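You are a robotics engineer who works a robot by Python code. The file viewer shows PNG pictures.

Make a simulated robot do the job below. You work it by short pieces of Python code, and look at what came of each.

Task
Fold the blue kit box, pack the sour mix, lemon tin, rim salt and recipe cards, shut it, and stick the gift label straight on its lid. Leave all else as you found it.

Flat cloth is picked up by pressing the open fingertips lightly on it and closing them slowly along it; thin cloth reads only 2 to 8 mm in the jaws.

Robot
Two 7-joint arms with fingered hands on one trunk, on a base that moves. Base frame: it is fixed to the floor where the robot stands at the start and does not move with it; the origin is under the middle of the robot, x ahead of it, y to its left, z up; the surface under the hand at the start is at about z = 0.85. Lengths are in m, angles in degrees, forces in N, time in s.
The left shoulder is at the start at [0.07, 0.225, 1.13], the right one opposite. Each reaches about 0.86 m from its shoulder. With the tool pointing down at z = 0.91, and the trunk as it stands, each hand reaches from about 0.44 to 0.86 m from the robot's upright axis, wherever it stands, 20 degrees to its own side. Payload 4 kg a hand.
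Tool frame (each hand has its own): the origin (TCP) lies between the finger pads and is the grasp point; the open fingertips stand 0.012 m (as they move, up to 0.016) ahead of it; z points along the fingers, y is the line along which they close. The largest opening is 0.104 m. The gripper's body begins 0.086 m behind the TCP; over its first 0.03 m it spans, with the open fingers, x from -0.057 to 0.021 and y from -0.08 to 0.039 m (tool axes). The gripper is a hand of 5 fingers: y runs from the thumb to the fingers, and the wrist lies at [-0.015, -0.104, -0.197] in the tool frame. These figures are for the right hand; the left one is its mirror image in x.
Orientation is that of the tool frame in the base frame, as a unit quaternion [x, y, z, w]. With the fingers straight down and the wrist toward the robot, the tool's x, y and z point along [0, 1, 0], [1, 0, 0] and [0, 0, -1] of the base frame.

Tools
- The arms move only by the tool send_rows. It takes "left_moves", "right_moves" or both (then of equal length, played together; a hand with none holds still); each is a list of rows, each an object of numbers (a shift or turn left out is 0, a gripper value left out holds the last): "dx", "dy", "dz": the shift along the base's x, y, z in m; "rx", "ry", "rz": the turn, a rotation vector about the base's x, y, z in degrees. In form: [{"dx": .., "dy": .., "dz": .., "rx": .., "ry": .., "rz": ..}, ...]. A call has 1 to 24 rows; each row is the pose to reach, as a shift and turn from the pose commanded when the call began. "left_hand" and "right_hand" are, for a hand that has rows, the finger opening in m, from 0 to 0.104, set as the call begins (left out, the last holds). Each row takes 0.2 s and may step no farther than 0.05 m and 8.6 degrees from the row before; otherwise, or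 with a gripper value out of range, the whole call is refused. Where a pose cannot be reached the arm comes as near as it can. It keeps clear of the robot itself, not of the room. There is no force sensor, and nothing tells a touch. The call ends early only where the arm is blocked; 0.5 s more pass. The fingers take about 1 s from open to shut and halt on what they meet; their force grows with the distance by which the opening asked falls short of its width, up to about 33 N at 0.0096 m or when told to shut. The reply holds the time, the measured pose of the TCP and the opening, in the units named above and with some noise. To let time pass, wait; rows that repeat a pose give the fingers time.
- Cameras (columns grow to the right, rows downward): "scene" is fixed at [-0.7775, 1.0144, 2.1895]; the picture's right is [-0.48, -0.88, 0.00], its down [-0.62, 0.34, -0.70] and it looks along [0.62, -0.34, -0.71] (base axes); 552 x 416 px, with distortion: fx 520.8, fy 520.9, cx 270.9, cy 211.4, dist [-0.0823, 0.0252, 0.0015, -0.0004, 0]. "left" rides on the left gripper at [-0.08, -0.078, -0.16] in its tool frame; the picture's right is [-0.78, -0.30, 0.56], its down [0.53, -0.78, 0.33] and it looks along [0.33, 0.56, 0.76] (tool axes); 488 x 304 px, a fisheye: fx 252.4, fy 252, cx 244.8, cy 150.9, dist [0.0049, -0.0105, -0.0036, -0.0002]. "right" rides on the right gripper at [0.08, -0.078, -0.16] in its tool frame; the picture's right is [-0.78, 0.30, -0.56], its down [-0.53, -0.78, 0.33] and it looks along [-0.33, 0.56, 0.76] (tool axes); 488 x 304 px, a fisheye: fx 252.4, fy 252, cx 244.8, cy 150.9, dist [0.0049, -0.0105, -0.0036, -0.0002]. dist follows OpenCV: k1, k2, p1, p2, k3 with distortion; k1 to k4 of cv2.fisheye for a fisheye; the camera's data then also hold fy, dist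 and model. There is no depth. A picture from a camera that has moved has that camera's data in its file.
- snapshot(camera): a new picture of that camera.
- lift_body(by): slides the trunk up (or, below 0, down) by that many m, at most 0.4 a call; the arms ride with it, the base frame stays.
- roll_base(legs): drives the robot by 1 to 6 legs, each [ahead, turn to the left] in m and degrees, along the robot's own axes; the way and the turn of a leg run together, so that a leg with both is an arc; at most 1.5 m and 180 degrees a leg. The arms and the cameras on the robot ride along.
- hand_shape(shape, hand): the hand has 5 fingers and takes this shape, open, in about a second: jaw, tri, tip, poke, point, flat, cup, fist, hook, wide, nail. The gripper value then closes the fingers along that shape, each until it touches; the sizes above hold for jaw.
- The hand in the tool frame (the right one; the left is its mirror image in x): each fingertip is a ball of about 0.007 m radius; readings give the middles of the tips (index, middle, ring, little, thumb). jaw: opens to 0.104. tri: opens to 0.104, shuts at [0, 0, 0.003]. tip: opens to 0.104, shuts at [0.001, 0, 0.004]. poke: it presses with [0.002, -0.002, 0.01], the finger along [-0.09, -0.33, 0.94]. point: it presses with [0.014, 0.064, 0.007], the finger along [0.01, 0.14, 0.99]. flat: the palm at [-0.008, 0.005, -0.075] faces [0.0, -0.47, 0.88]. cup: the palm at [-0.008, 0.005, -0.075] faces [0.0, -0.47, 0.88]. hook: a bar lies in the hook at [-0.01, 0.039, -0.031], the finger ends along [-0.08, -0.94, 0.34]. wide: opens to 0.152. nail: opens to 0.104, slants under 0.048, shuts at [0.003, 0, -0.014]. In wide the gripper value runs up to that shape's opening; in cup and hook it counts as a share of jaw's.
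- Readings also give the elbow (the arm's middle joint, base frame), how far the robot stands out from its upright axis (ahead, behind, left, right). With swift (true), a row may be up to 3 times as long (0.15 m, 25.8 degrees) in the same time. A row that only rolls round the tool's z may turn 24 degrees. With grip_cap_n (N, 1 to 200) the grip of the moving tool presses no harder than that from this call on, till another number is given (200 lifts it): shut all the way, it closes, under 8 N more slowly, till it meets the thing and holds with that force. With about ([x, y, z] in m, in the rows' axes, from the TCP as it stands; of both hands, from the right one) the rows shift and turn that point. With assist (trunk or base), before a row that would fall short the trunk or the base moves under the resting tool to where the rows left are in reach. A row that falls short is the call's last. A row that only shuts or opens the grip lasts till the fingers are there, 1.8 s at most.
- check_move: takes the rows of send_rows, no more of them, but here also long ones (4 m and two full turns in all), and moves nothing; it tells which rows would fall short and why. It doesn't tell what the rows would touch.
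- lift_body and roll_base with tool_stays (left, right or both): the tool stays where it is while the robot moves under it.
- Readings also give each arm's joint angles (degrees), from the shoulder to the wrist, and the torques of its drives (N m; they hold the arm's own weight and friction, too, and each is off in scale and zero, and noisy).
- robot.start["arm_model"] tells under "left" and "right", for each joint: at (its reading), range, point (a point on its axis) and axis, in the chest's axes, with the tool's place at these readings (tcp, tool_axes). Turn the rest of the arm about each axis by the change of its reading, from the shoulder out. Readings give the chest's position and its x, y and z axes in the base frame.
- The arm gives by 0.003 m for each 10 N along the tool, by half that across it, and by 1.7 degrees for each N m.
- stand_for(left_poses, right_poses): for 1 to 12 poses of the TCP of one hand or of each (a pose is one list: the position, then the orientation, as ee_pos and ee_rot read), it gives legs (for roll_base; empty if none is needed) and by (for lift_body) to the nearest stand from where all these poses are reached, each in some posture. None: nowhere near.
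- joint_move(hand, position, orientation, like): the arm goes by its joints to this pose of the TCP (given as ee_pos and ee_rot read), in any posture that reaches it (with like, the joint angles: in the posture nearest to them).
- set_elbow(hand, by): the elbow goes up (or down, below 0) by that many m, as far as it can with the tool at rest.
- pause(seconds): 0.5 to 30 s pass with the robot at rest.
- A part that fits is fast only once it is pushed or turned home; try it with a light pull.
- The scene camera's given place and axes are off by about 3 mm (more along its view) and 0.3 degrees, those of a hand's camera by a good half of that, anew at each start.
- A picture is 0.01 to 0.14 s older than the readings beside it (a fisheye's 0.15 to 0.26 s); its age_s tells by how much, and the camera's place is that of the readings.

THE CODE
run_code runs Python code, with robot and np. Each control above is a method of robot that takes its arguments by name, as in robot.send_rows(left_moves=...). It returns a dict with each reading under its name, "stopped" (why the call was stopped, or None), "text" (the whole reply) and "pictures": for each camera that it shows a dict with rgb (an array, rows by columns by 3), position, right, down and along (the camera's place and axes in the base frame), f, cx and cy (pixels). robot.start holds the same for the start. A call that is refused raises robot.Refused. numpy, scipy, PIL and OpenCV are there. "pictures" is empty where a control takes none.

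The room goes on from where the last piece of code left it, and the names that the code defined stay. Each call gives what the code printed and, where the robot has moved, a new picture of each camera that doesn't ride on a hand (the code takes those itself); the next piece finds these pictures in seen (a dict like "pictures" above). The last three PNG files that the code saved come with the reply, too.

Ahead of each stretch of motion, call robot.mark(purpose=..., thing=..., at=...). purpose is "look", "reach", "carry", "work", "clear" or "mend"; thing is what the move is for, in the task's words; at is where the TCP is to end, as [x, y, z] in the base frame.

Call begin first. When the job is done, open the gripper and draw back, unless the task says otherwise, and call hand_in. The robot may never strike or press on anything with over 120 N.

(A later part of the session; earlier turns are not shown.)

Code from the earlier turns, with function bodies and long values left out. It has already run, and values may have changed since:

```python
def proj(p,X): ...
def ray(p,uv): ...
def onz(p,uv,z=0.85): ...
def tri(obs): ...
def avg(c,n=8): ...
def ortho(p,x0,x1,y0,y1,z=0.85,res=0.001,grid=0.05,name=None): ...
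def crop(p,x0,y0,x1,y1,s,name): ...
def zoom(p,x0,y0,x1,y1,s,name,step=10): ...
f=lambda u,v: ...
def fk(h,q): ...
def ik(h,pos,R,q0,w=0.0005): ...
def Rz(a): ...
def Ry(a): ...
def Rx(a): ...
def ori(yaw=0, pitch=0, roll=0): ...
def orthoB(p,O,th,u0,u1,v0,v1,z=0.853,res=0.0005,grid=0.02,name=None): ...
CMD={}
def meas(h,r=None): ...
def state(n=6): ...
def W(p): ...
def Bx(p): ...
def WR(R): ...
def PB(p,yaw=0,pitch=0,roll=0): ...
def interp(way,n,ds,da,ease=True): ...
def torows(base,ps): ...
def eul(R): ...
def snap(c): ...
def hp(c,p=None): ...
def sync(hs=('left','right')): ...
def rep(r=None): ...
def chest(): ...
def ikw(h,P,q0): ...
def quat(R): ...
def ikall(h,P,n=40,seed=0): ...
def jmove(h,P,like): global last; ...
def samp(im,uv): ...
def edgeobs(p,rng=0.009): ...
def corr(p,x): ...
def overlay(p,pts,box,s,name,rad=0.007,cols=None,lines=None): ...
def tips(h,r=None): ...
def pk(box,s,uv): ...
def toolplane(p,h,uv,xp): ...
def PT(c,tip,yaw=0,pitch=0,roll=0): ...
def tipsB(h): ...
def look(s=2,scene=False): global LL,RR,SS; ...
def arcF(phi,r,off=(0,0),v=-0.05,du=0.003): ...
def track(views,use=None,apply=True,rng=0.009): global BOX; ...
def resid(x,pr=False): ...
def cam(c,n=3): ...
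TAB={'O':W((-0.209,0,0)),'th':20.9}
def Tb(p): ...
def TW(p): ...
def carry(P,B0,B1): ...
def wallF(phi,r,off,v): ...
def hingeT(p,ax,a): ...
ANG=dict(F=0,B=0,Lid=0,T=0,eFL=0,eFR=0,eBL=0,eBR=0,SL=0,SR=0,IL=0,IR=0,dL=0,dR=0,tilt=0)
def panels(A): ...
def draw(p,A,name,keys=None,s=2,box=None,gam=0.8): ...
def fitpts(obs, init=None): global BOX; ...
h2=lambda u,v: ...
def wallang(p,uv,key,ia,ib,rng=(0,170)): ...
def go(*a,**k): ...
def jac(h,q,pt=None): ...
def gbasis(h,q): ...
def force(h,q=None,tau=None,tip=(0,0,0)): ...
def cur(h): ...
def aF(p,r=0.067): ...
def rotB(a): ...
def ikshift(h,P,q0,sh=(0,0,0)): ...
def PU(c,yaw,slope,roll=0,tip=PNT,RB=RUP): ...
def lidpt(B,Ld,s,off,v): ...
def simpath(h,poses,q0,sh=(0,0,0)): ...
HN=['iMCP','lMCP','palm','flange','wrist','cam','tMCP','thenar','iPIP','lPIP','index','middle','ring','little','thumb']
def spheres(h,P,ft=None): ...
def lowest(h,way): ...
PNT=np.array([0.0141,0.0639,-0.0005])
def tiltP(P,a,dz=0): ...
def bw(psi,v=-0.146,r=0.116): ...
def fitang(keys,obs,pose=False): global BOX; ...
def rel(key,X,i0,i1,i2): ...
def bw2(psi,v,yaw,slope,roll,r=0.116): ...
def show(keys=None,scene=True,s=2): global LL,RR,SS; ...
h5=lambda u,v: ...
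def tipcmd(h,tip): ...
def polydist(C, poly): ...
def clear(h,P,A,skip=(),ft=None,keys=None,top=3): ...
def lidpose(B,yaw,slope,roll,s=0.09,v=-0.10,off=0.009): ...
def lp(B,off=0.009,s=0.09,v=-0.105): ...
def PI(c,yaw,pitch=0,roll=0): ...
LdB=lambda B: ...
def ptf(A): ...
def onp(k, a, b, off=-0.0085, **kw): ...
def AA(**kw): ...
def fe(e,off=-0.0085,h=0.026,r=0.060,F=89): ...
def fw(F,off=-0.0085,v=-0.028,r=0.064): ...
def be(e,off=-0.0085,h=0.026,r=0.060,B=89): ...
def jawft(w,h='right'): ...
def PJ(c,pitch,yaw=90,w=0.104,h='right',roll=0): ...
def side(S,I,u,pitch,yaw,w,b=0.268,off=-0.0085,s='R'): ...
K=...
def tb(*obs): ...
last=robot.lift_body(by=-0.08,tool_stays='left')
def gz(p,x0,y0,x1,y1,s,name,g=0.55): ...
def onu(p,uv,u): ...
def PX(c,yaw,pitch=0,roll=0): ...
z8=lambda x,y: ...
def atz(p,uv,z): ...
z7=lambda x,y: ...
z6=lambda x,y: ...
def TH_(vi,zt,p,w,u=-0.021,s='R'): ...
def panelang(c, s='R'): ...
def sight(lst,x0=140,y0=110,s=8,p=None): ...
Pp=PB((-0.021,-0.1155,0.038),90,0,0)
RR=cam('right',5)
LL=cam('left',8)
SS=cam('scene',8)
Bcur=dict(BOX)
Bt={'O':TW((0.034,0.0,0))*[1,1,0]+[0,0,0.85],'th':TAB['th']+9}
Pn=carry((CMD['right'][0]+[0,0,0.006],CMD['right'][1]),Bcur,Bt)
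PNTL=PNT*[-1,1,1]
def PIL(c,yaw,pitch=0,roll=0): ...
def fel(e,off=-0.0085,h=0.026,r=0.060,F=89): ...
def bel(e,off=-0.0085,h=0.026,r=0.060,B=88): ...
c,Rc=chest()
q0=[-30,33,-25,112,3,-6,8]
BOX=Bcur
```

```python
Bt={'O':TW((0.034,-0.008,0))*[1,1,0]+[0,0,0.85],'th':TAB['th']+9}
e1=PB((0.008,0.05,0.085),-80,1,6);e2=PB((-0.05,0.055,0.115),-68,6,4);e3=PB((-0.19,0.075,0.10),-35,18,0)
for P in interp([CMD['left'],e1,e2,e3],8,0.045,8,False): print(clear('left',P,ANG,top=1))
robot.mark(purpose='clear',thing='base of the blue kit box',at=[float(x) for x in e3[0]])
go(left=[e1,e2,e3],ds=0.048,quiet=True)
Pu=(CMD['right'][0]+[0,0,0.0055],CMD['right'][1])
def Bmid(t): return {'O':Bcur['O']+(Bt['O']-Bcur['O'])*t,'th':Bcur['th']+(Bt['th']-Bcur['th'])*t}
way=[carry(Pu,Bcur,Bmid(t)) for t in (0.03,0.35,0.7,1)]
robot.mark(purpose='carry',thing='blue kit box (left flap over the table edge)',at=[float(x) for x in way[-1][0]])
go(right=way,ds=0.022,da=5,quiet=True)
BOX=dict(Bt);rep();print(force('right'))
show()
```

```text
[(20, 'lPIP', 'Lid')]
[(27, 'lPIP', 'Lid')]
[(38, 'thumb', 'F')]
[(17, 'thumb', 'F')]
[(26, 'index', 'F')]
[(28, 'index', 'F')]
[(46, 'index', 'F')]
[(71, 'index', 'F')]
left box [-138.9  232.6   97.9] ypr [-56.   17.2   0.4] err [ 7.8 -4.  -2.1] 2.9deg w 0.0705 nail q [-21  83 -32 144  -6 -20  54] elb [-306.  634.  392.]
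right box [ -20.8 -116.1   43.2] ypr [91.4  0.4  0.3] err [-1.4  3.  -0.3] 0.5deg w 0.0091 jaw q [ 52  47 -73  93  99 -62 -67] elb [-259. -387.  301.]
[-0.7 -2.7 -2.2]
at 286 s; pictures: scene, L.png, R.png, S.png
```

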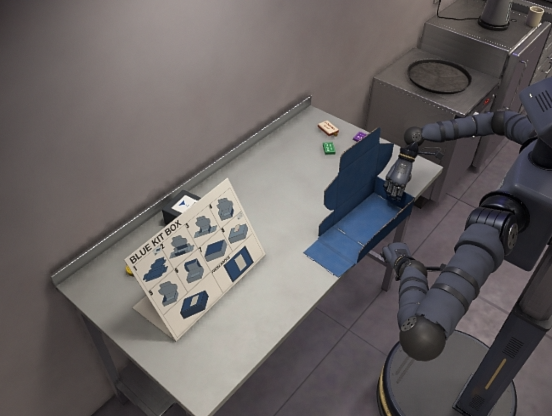

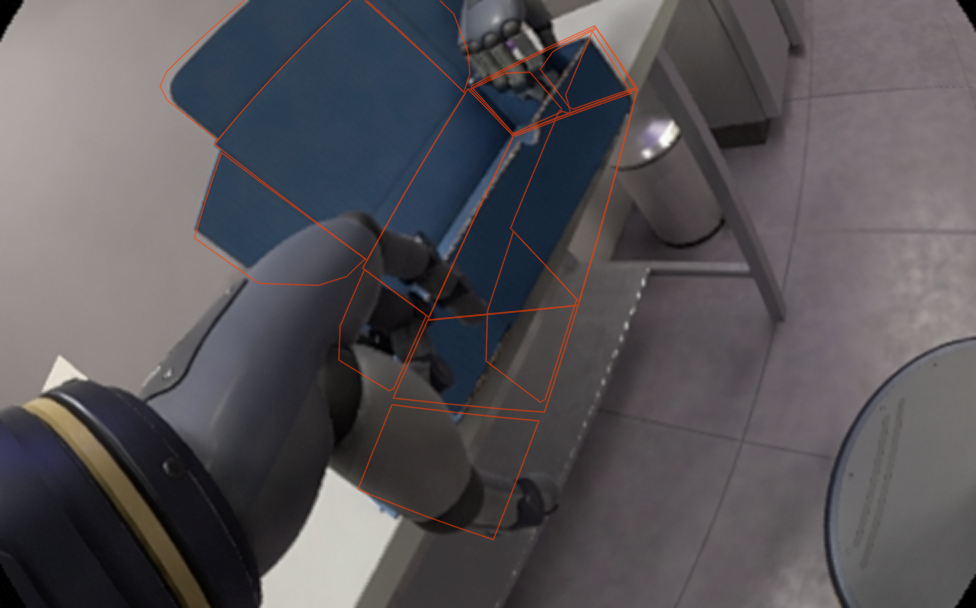

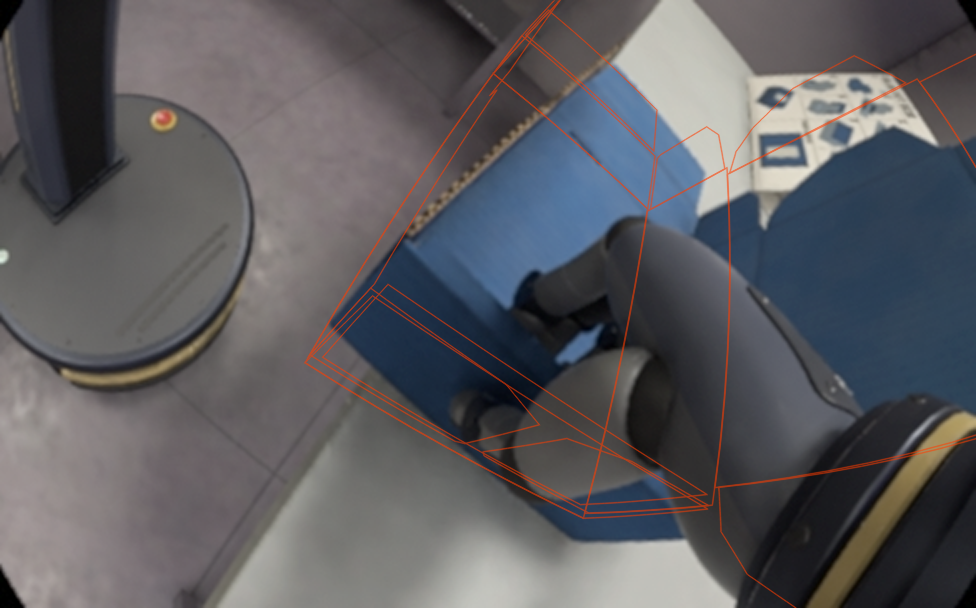

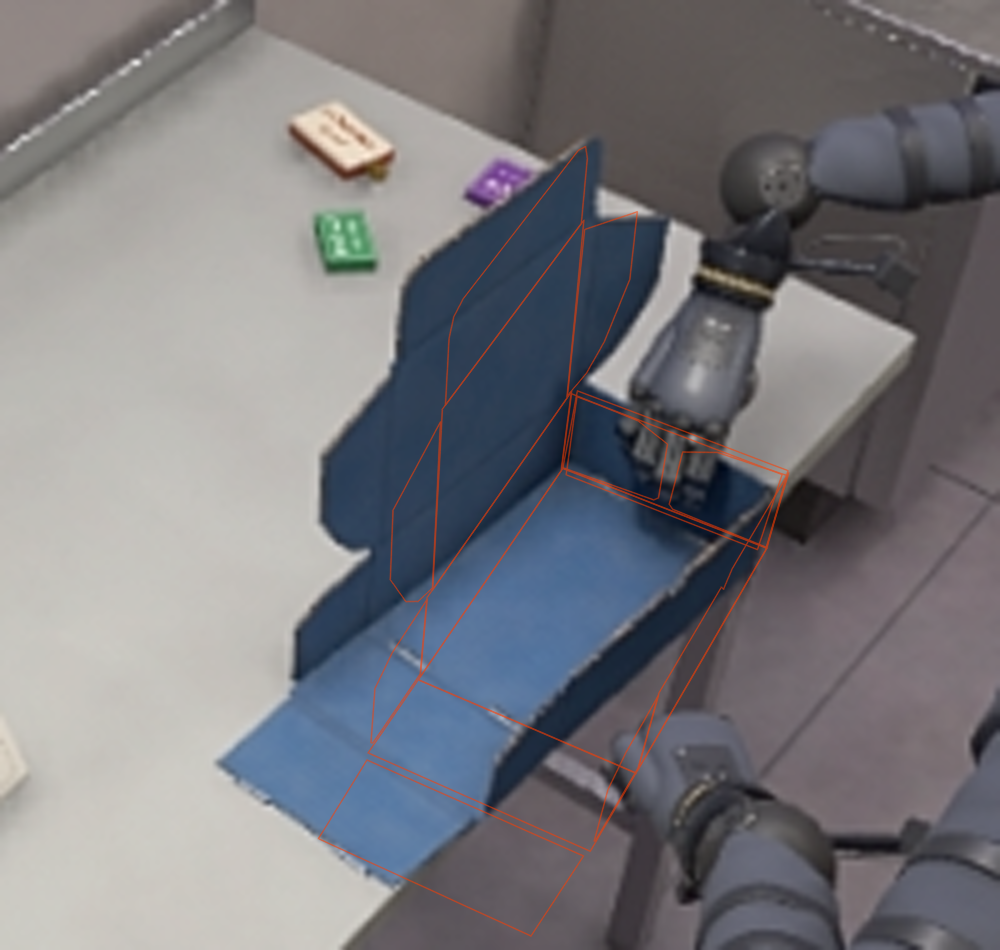

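```python
fitpts([(SS,h5(219,764),(0.076,0.283)),(SS,h5(390,641),(0.058,0.119)),(SS,h5(425,668),(0.025,0.119)),(SS,h5(489,708),(-0.025,0.119)),(SS,h5(397,885),(-0.076,0.283)),(RR,h2(571,131),(-0.025,0.119))][:5]+[(RR,h2(331,325),(-0.0812,-0.1262)),(LL,h2(459,420),(-0.0812,0.204))])
print(BOX['th']-TAB['th'],tipsB('right'),last['right_width'],np.array(last['right_fingertips']))
draw(LL,ANG,'L.png');draw(RR,ANG,'R.png');draw(SS,ANG,'S.png',None,5,(260,100,460,290))
```

```text
fit [ 0.0618 -0.0015  0.    ] 17.9896943836584 [ 1.3 -1.8 -3.7  0.5 -2.  -2.7  2.3 -0.6 -0.9 -1.   1.7  1.5  1.2  4. ]
-2.9103056163415992 [[ -31.2 -114.5   39.4]
 [ -15.7 -114.9   41.8]
 [   0.9 -112.5   44.3]
 [  16.4 -108.4   54.7]
 [ -26.  -133.1   42.8]] 0.0091 [[ 0.0046  0.0126  0.004 ]
 [-0.0104  0.0086  0.0015]
 [-0.0271  0.0072 -0.0011]
 [-0.043   0.0077 -0.0116]
 [ 0.0038 -0.0067  0.0004]]
at 286 s; pictures: L.png, R.png, S.png
```

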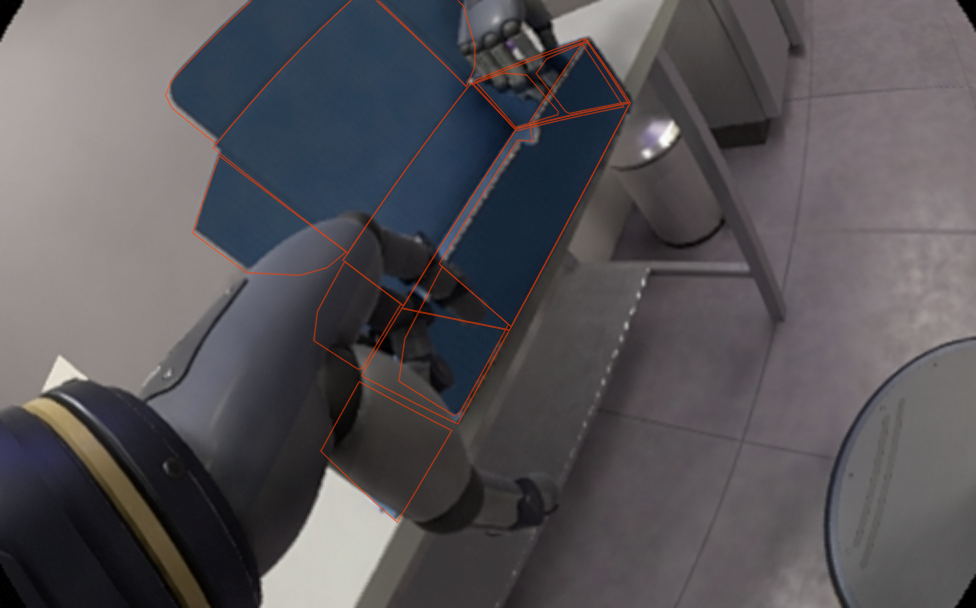

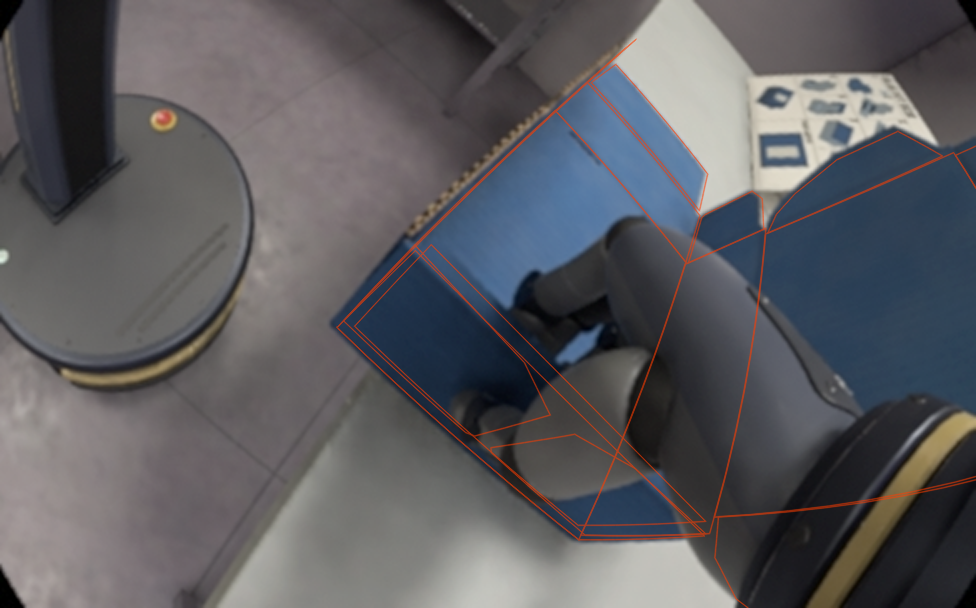

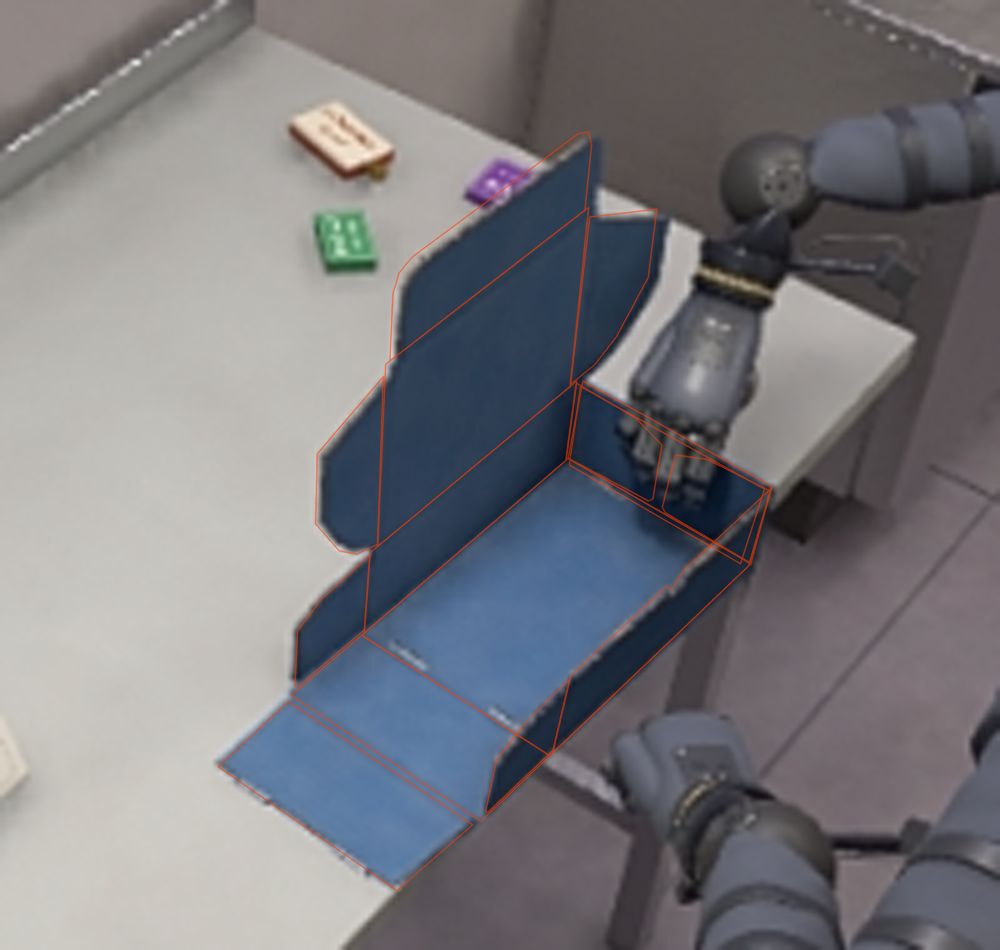

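```python
sync(['left'])
robot.mark(purpose='reach',thing='back left ear of the blue kit box',at=[float(x) for x in bel(0,-0.018)[0]])
last=robot.hand_shape(shape='point',hand='left')
g1=PIL((-0.05,0.235,0.07),-55,18);g2=PIL((0.05,0.232,0.045),-72,20);g3=PIL((0.10,0.222,0.032),-80,20);g4=PIL((0.101,0.18,0.028),-80,20);g5=PIL((0.091,0.18,0.028),-80,20)
def boardclear(h,P,ft=None):
    C,r=spheres(h,P,ft);T=np.array([Tb(W(c)) for c in C])
    poly=np.array([[0.243,0.369,0],[0.243,0.80,0],[0.342,0.80,0.315],[0.342,0.374,0.315]]);d=polydist(T,poly)-r
    return HN[d.argmin()],round(d.min()*1000)
for P in interp([CMD['left'],g1,g2,g3,g4],10,0.045,8,False): print(clear('left',P,ANG,top=2),boardclear('left',P))
simpath('left',[g1,g2,g3,g4],last['left_joint angles'])
r=go(left=[g1,g2,g3,g4],check=True)
```

```text
[(64, 'index', 'eFL'), (70, 'index', 'F')] ('lPIP', 351)
[(35, 'index', 'eFL'), (62, 'index', 'F')] ('lPIP', 311)
[(17, 'index', 'eFL'), (52, 'thumb', 'eFL')] ('lPIP', 272)
[(28, 'index', 'eFL'), (52, 'thumb', 'eFL')] ('lPIP', 233)
[(54, 'index', 'eFL'), (57, 'index', 'IL')] ('lPIP', 195)
[(49, 'index', 'IL'), (56, 'index', 'SL')] ('lPIP', 159)
[(41, 'index', 'IL'), (47, 'index', 'eBL')] ('lMCP', 126)
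[(21, 'index', 'eBL'), (32, 'index', 'IL')] ('little', 90)
[(17, 'index', 'eBL'), (31, 'index', 'IL')] ('flange', 50)
[(9, 'thumb', 'eBL'), (10, 'index', 'eBL')] ('flange', 60)
[-73. 293.  50.] [ 22.  74. -55. 105. -52.  25. 103.] 0.0 0.0 elb [-404.  541.  348.]
[ 45. 293.  23.] [ 42.  48. -58.  63. -53.  60.  87.] 0.0 0.0 elb [-286.  470.  276.]
[103. 283.  10.] [ 57.  27. -60.  22. -55.  79.  70.] 0.0 0.0 elb [-185.  377.  287.]
[104. 241.   6.] [ 54.  28. -61.  33. -56.  72.  76.] 0.0 0.0 elb [-196.  381.  275.]
11 rows; every row is in reach
left fingertips at the last pose, as now bent (base frame): [[0.221, 0.275, 0.882], [0.2, 0.364, 0.906], [0.212, 0.375, 0.906], [0.223, 0.382, 0.909], [0.197, 0.308, 0.893]]
at 287 s; pictures: scene
```

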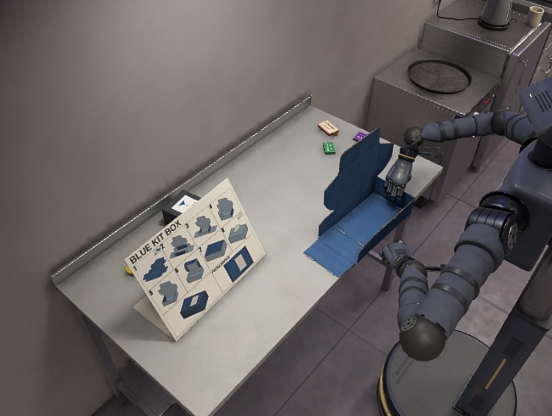

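```python
g1=PIL((-0.05,0.24,0.07),-55,18);g2=PIL((0.05,0.232,0.045),-68,17);g3=PIL((0.10,0.222,0.032),-74,16);g4=PIL((0.103,0.18,0.028),-78,17);g5=PIL((0.091,0.18,0.028),-80,18)
go(left=[g1,g2,g3,g4],ds=0.04,quiet=True)
B0=dict(BOX);pw=W((-0.027,-0.123,0))
way=[carry(g5,B0,rotB(a)) for a in (0,4,8,12.5)]
robot.mark(purpose='work',thing='blue kit box (left flap over the table edge)',at=[float(x) for x in way[-1][0]])
go(left=way,ds=0.02,quiet=True)
BOX=rotB(12);rep()
show()
```

```text
left box [ 91.9 243.4   9.3] ypr [-79.2  18.2  -0.1] err [0.8 0.2 1.6] 0.4deg w 0.0 point q [ 40  54 -65  78 128 -44 -86] elb [-175.  534.  289.]
right box [ -24.4 -127.    43.3] ypr [91.6  0.3  0.3] err [-1.4  2.4 -0.2] 0.5deg w 0.0084 jaw q [ 52  47 -73  93  99 -62 -67] elb [-263. -397.  301.]
at 293 s; pictures: scene, L.png, R.png, S.png
```

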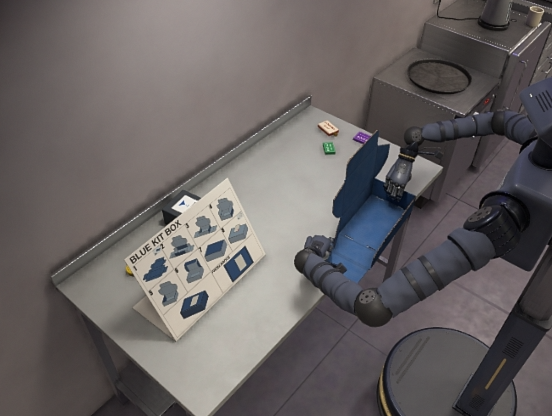

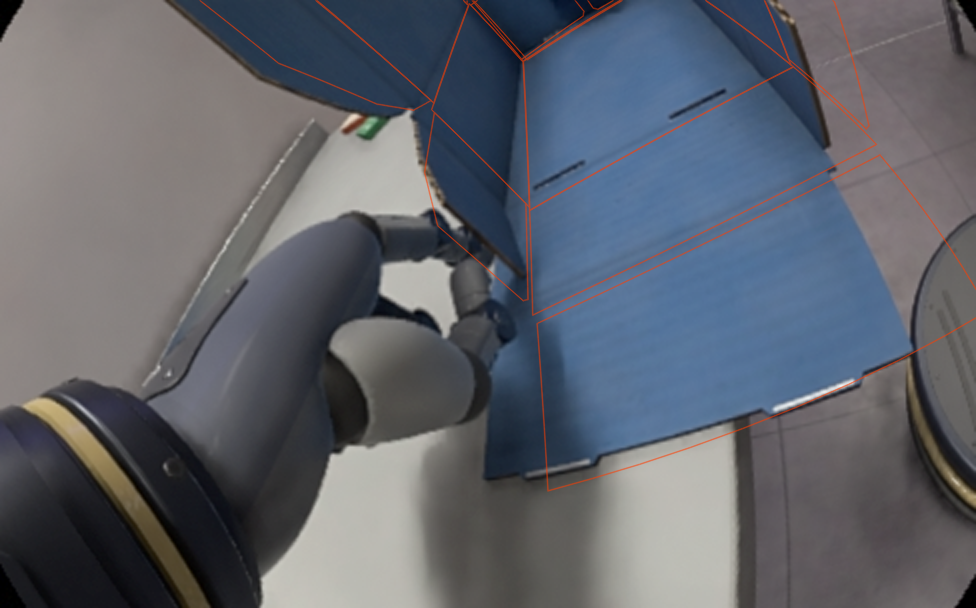

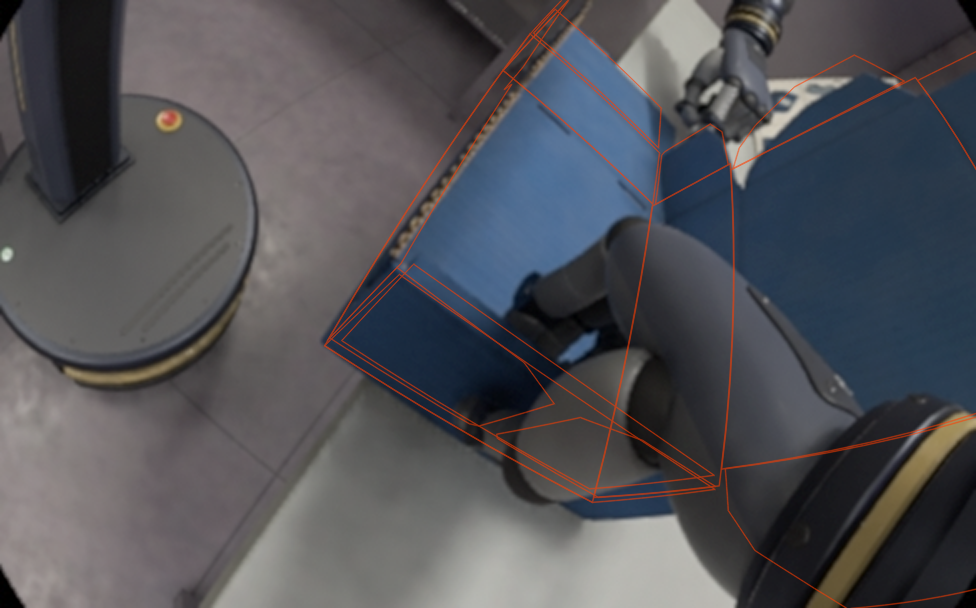

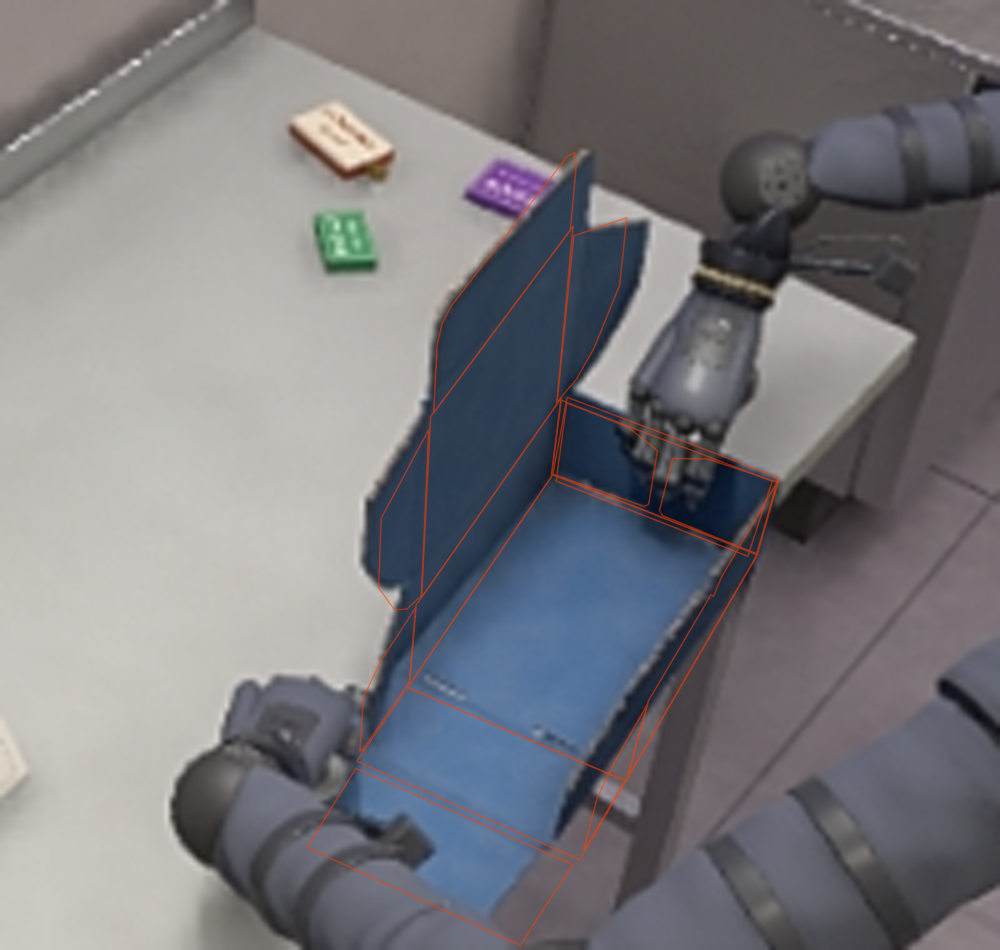

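```python
fitpts([(LL,h2(534,188),(0.058,0.119)),(LL,h2(584,162),(0.025,0.119)),(LL,h2(670,118),(-0.025,0.119)),(LL,h2(725,91),(-0.058,0.119)),(LL,h2(485,477),(0.076,0.283)),(LL,h2(912,348),(-0.076,0.283)),(LL,h2(836,168),(-0.0812,0.203)),(RR,h2(324,341),(-0.0812,-0.1262))])
print('rel',BOX['th']-TAB['th'])
fitang(['B','eBL'],[(LL,h2(524,276),'eBL',2),(LL,h2(412,112),'eBL',5),(LL,h2(440,200),'eBL',3)])
fitang(['F'],[(LL,h2(795,22),'eFL',3)])
def tclear(h,P,ft=None):
    C,r=spheres(h,P,ft);tb=np.array([Tb(W(c)) for c in C]);dt=np.where(tb[:,0]>0,tb[:,2],np.hypot(tb[:,0],np.maximum(tb[:,2],0)))-r
    return HN[dt.argmin()],round(dt.min()*1000)
KL=[(0,0,-0.056,66,74,0.104,0.264,-0.021),(15,5,-0.056,66,75,0.104,0.264,-0.014),(30,10,-0.053,64,77,0.104,0.264,-0.0095),(50,14,-0.04,62,82,0.104,0.266,-0.0085),(70,15,-0.022,60,87,0.104,0.268,-0.0085),(90,15,-0.012,60,90,0.104,0.268,-0.0085)]
for k in KL: print(tclear('left',side(*k,s='L'),jawft(0.104,'left')))
simpath('left',[side(*k,s='L') for k in KL],[20,44,-90,43,24,93,20])
draw(LL,ANG,'L.png');draw(RR,ANG,'R.png')
```

```text
fit [0.0441 0.0009 0.    ] 26.011742814239664 [-2.5  0.3 -1.8 -0.2  1.   1.   0.8  0.9  1.7 -0.5 -0.3 -1.5  1.4 -1.  -0.3  0.9]
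rel 5.1117428142396655
{'B': 88.0, 'eBL': 17.8} [] res [0.4 1.3 0.8 4.4 1.8 1.5]
{'F': 85.2} [] res [0.3 0.8]
('little', 5)
('lPIP', 24)
('flange', 43)
('thumb', 31)
('thumb', 30)
('thumb', 34)
[-74. 288. -72.] [ 24.  35. -90.  26.  24. 102.  27.] 0.0 0.0 elb [-254.  444.  186.]
[-74. 286. -24.] [ 27.  49. -90.  51.  23.  91.  25.] 0.0 0.0 elb [-259.  507.  237.]
[-70. 272.  20.] [ 31.  58. -90.  68.  21.  81.  26.] 0.0 0.0 elb [-262.  541.  279.]
[-55. 240.  63.] [ 38.  61. -91.  78.  16.  73.  32.] 0.0 0.0 elb [-252.  550.  303.]
[-35. 199.  89.] [ 45.  58. -92.  81.  12.  68.  39.] 0.0 0.0 elb [-226.  538.  307.]
[-23. 150.  95.] [ 48.  53. -92.  81.  11.  64.  42.] 0.0 0.0 elb [-204.  519.  299.]
at 293 s; pictures: L.png, R.png
```

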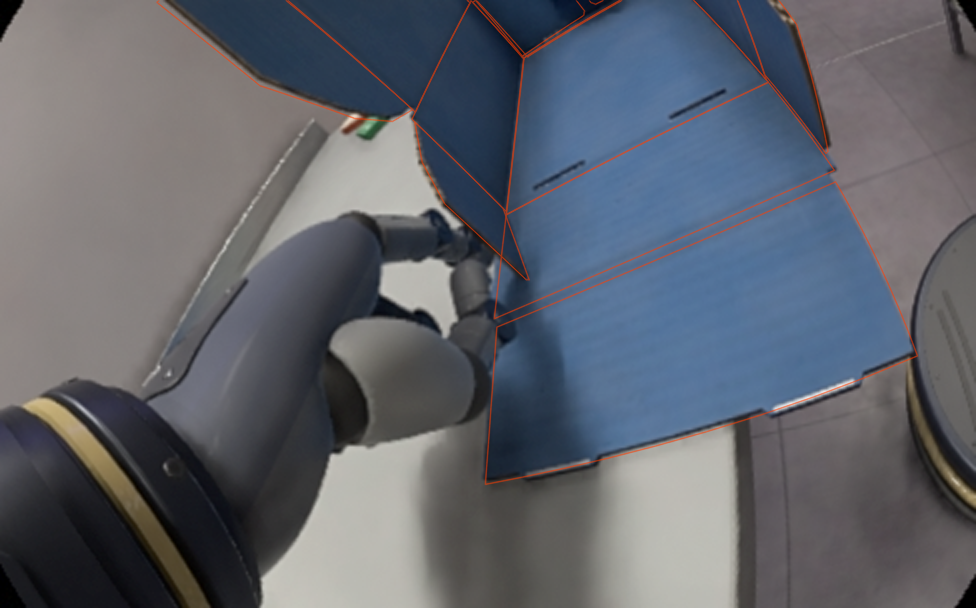

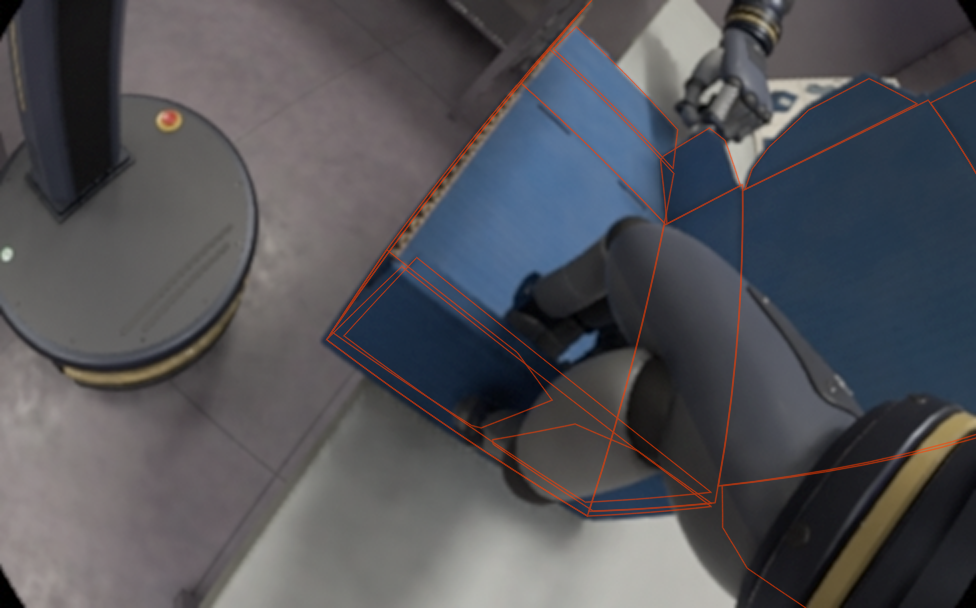

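```python
B0=dict(BOX);pw=W((-0.027,-0.123,0))
P=carry(CMD['left'],B0,rotB(3.5))
robot.mark(purpose='work',thing='blue kit box (left flap over the table edge)',at=[float(x) for x in P[0]])
go(left=P,ds=0.015,quiet=True)
BOX=rotB(3.3)
sync(['right']);p,e=cur('right');print(p,e)
Po=(CMD['right'][0]+[0,0,0.004],CMD['right'][1])
robot.mark(purpose='clear',thing='right side wall of the blue kit box',at=[float(x) for x in Po[0]])
go(right=Po,rw=0.045,hold=1)
show()
```

```text
[-0.0231 -0.1254  0.0439] [91.9  0.2  0.3]
left box [ 66.  252.3   8.5] ypr [-75.   18.2  -0.1] err [1.3 0.5 0.8] 0.4deg w 0.0 point q [ 36  58 -65  85 127 -37 -84] elb [-205.  553.  296.]
right box [ -23.6 -127.9   45.5] ypr [91.9  0.2  0.4] err [-0.5 -2.5 -2.4] 0.2deg w 0.0466 jaw q [ 52  48 -73  93  99 -62 -67] elb [-258. -399.  306.]
at 295 s; pictures: scene, L.png, R.png, S.png
```

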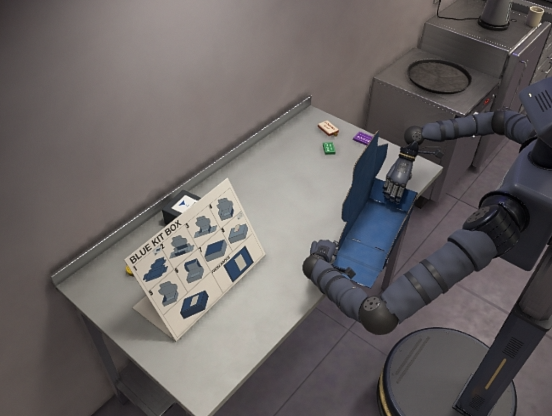

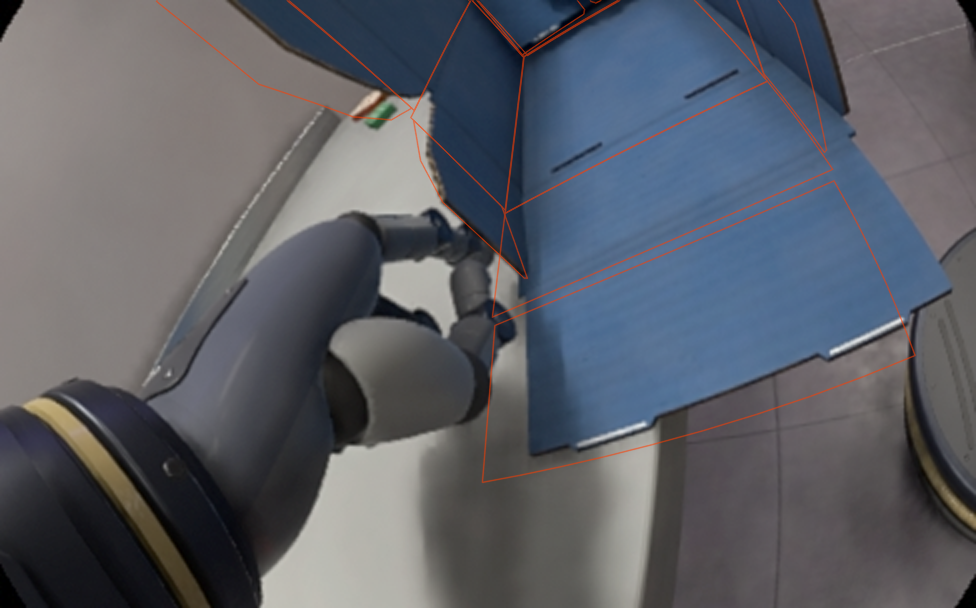

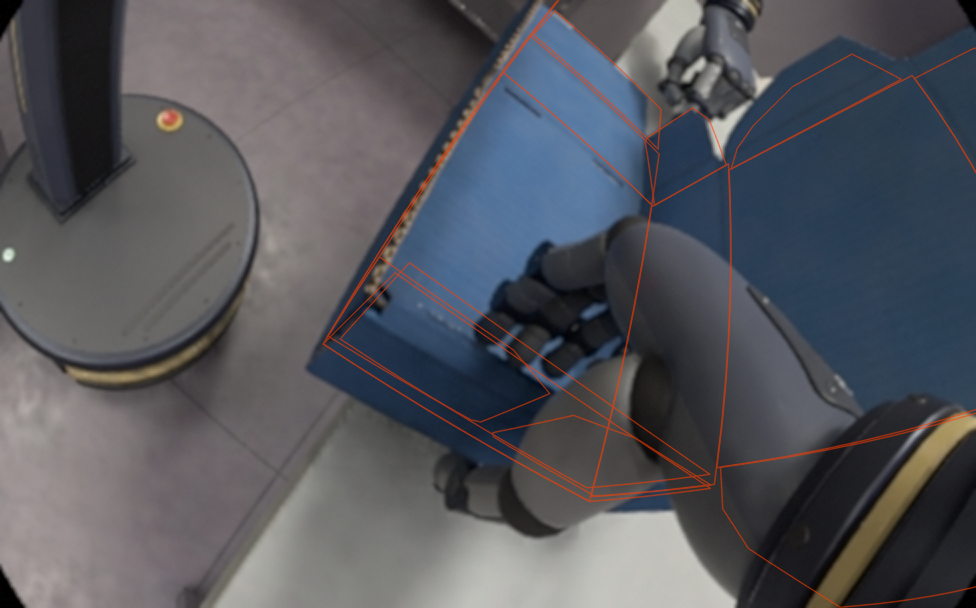

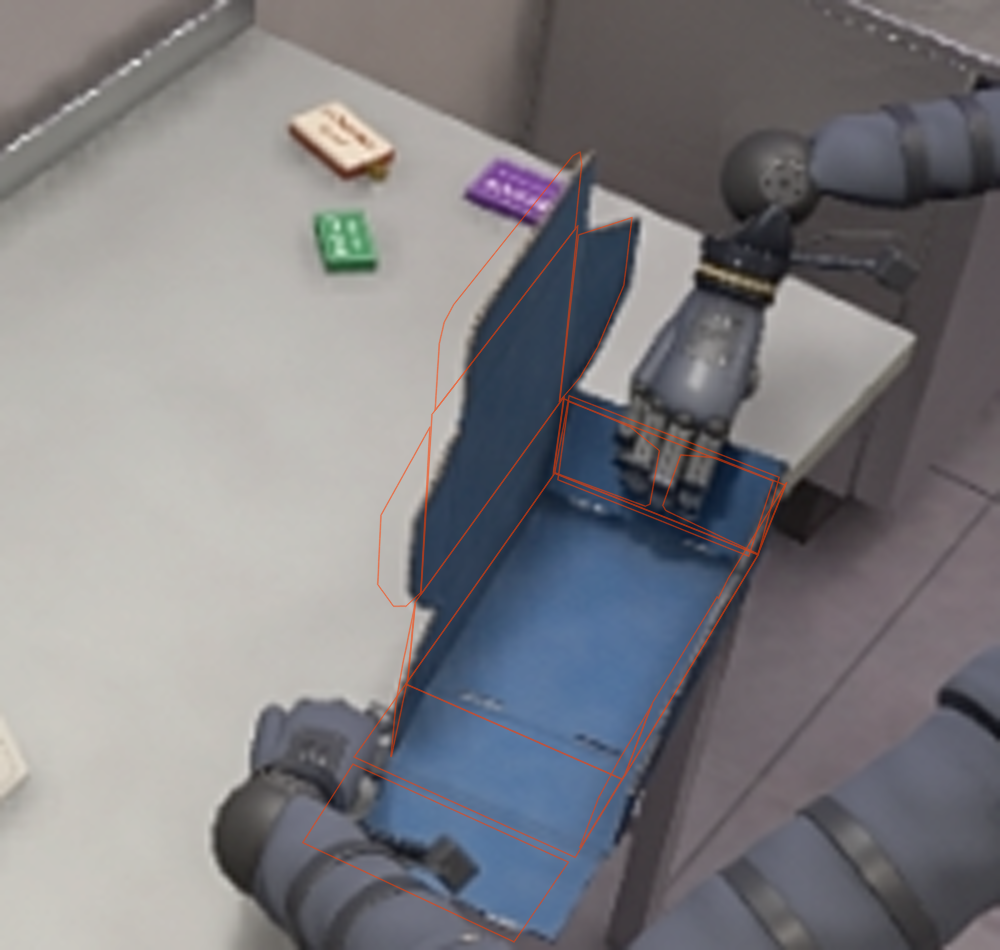

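```python
LL=cam('left',6);RR=cam('right',6)
fitpts([(LL,h2(553,171),(0.058,0.119)),(LL,h2(602,144),(0.025,0.119)),(LL,h2(686,98),(-0.025,0.119)),(LL,h2(738,71),(-0.058,0.119)),(LL,h2(530,453),(0.076,0.283)),(LL,h2(949,287),(-0.076,0.283)),(LL,h2(855,134),(-0.0812,0.203)),(RR,h2(308,368),(-0.0812,-0.1262))])
print('rel',BOX['th']-TAB['th'],tipsB('right'))
gz(RR,140,110,270,230,8,'R.png',0.5);gz(LL,370,130,488,240,9,'L.png',0.7)
```

```text
fit [ 0.0315 -0.0074  0.    ] 32.205193604575975 [-1.3  0.2 -1.5 -0.6  0.8  1.4  0.4  1.2  1.8 -0.  -0.9 -1.3  0.9 -1.2 -0.3  0.3]
rel 11.305193604575976 [[ -28.7  -88.1   41.8]
 [ -11.7  -88.9   41.4]
 [   4.8  -88.2   44.9]
 [  20.2  -87.9   57.4]
 [ -22.6 -148.8   42.8]]
at 295 s; pictures: R.png, L.png
```

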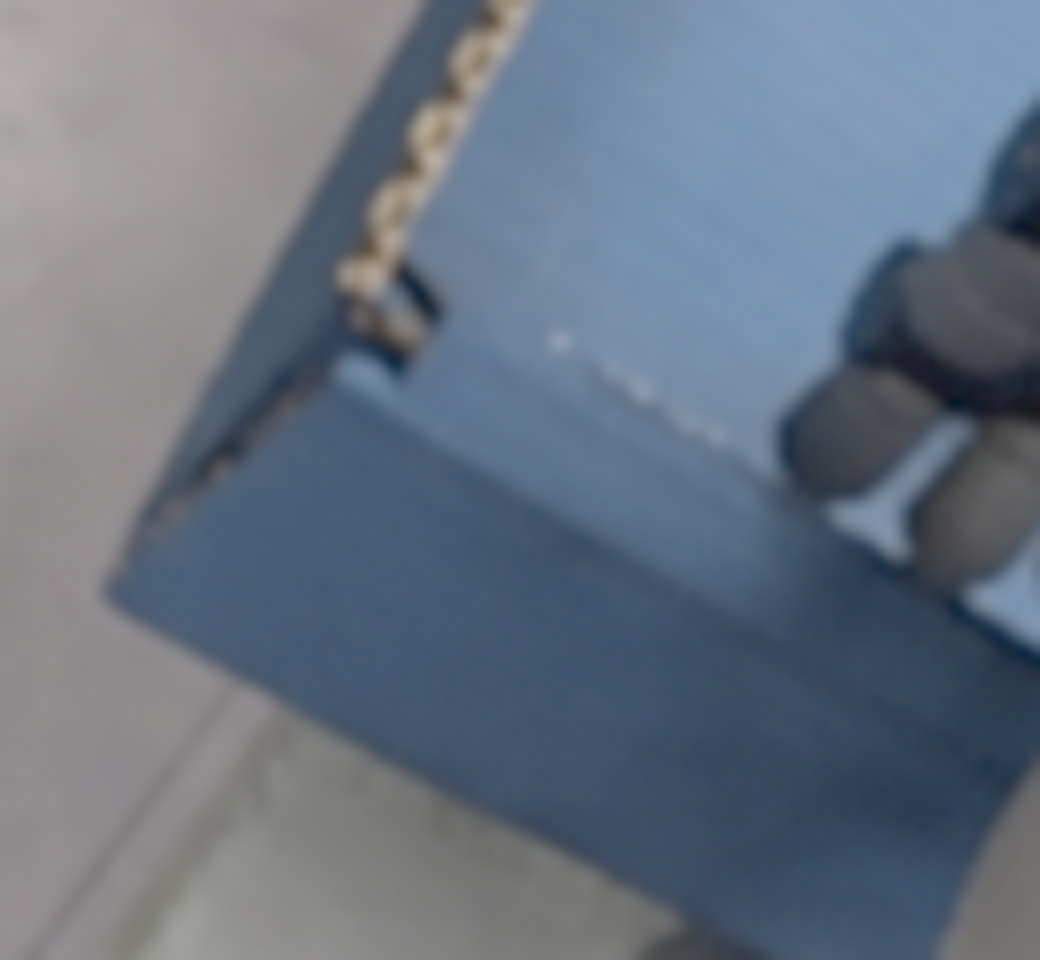

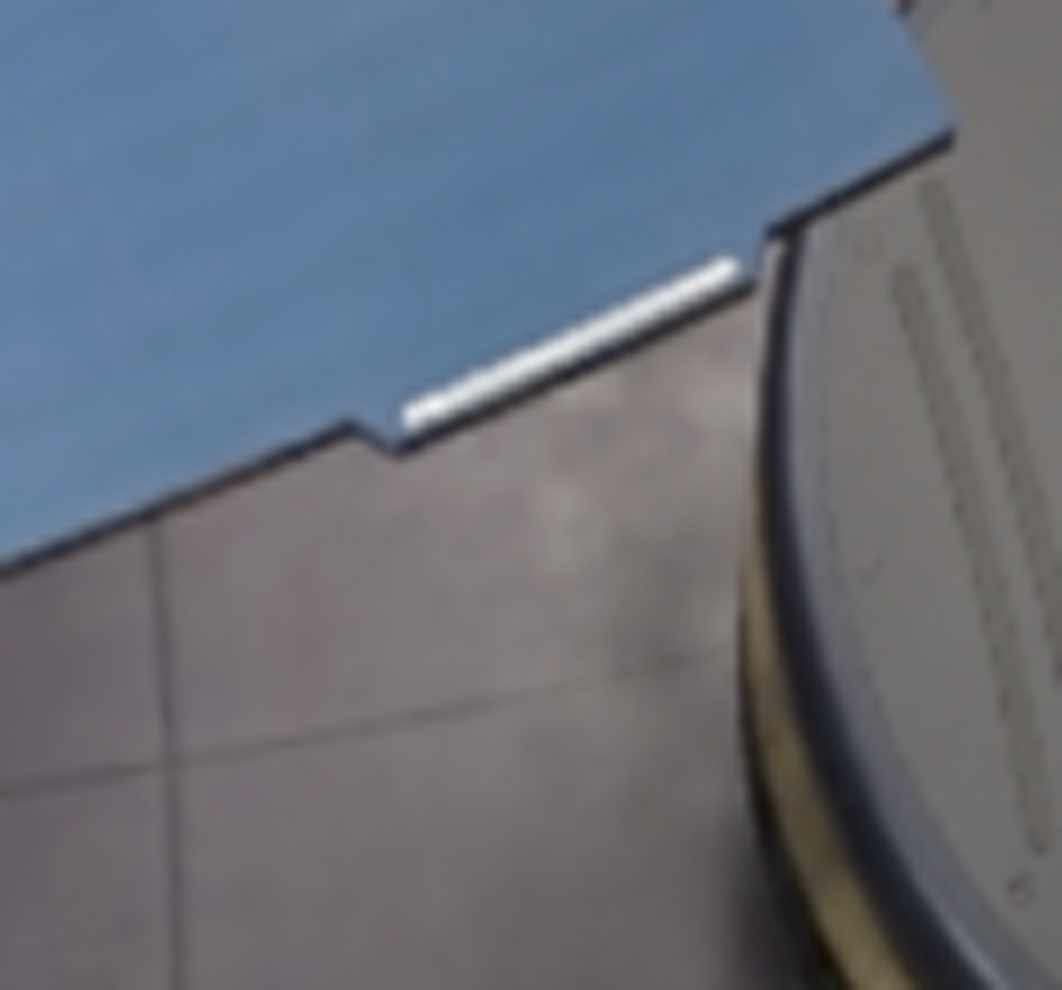

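```python
sync(['right']);print(cur('right'))
p1=PB((-0.018,-0.1165,0.033),90,-12,0);p2=PB((-0.018,-0.121,0.023),90,-5,0)
simpath('right',[p1,p2],last['right_joint angles'])
robot.mark(purpose='mend',thing='right inner wall of the blue kit box (tabs not locked)',at=[float(x) for x in p2[0]])
go(right=p1,rw=0.036,ds=0.012,quiet=True);print(last['right_width'],force('right'),tipsB('right')[[0,1,4]])
go(right=p2,rw=0.0,ds=0.012,hold=3,quiet=True);print(last['right_width'],force('right'),tipsB('right'),np.array(last['right_fingertips']))
LL=cam('left',6);RR=cam('right',6);SS=cam('scene',6)
gz(RR,140,90,290,230,7,'R.png',0.5);gz(LL,220,0,340,60,9,'L.png',0.6);gz(SS,355,165,430,235,12,'S.png',0.6)
```

```text
(array([-0.023 , -0.1188,  0.0455]), array([89. ,  0.2,  0.4]))
[ -18. -117.   33.] [ 57.  43. -78.  95.  86. -65. -55.] 0.0 0.0 elb [-245. -364.  309.]
[ -18. -121.   23.] [ 53.  45. -75.  91.  93. -62. -65.] 0.0 0.0 elb [-261. -370.  300.]
0.0366 [-0.6 -2.2  4.2] [[ -24.9  -93.    24.9]
 [  -8.1  -92.7   24.3]
 [ -20.2 -139.1   36.6]]
0.0161 [ 0.3 -2.1  0.1] [[ -25.7 -108.9   21.1]
 [  -7.8 -107.3   21.3]
 [   8.4 -105.4   24.4]
 [  22.3 -105.8   36.6]
 [ -20.6 -126.7   26.2]] [[ 0.0062  0.0116  0.0029]
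 [-0.0117  0.0132  0.0026]
 [-0.0279  0.0148 -0.0007]
 [-0.0418  0.0133 -0.0128]
 [ 0.0011 -0.0066 -0.0006]]
at 298 s; pictures: scene, R.png, L.png, S.png
```

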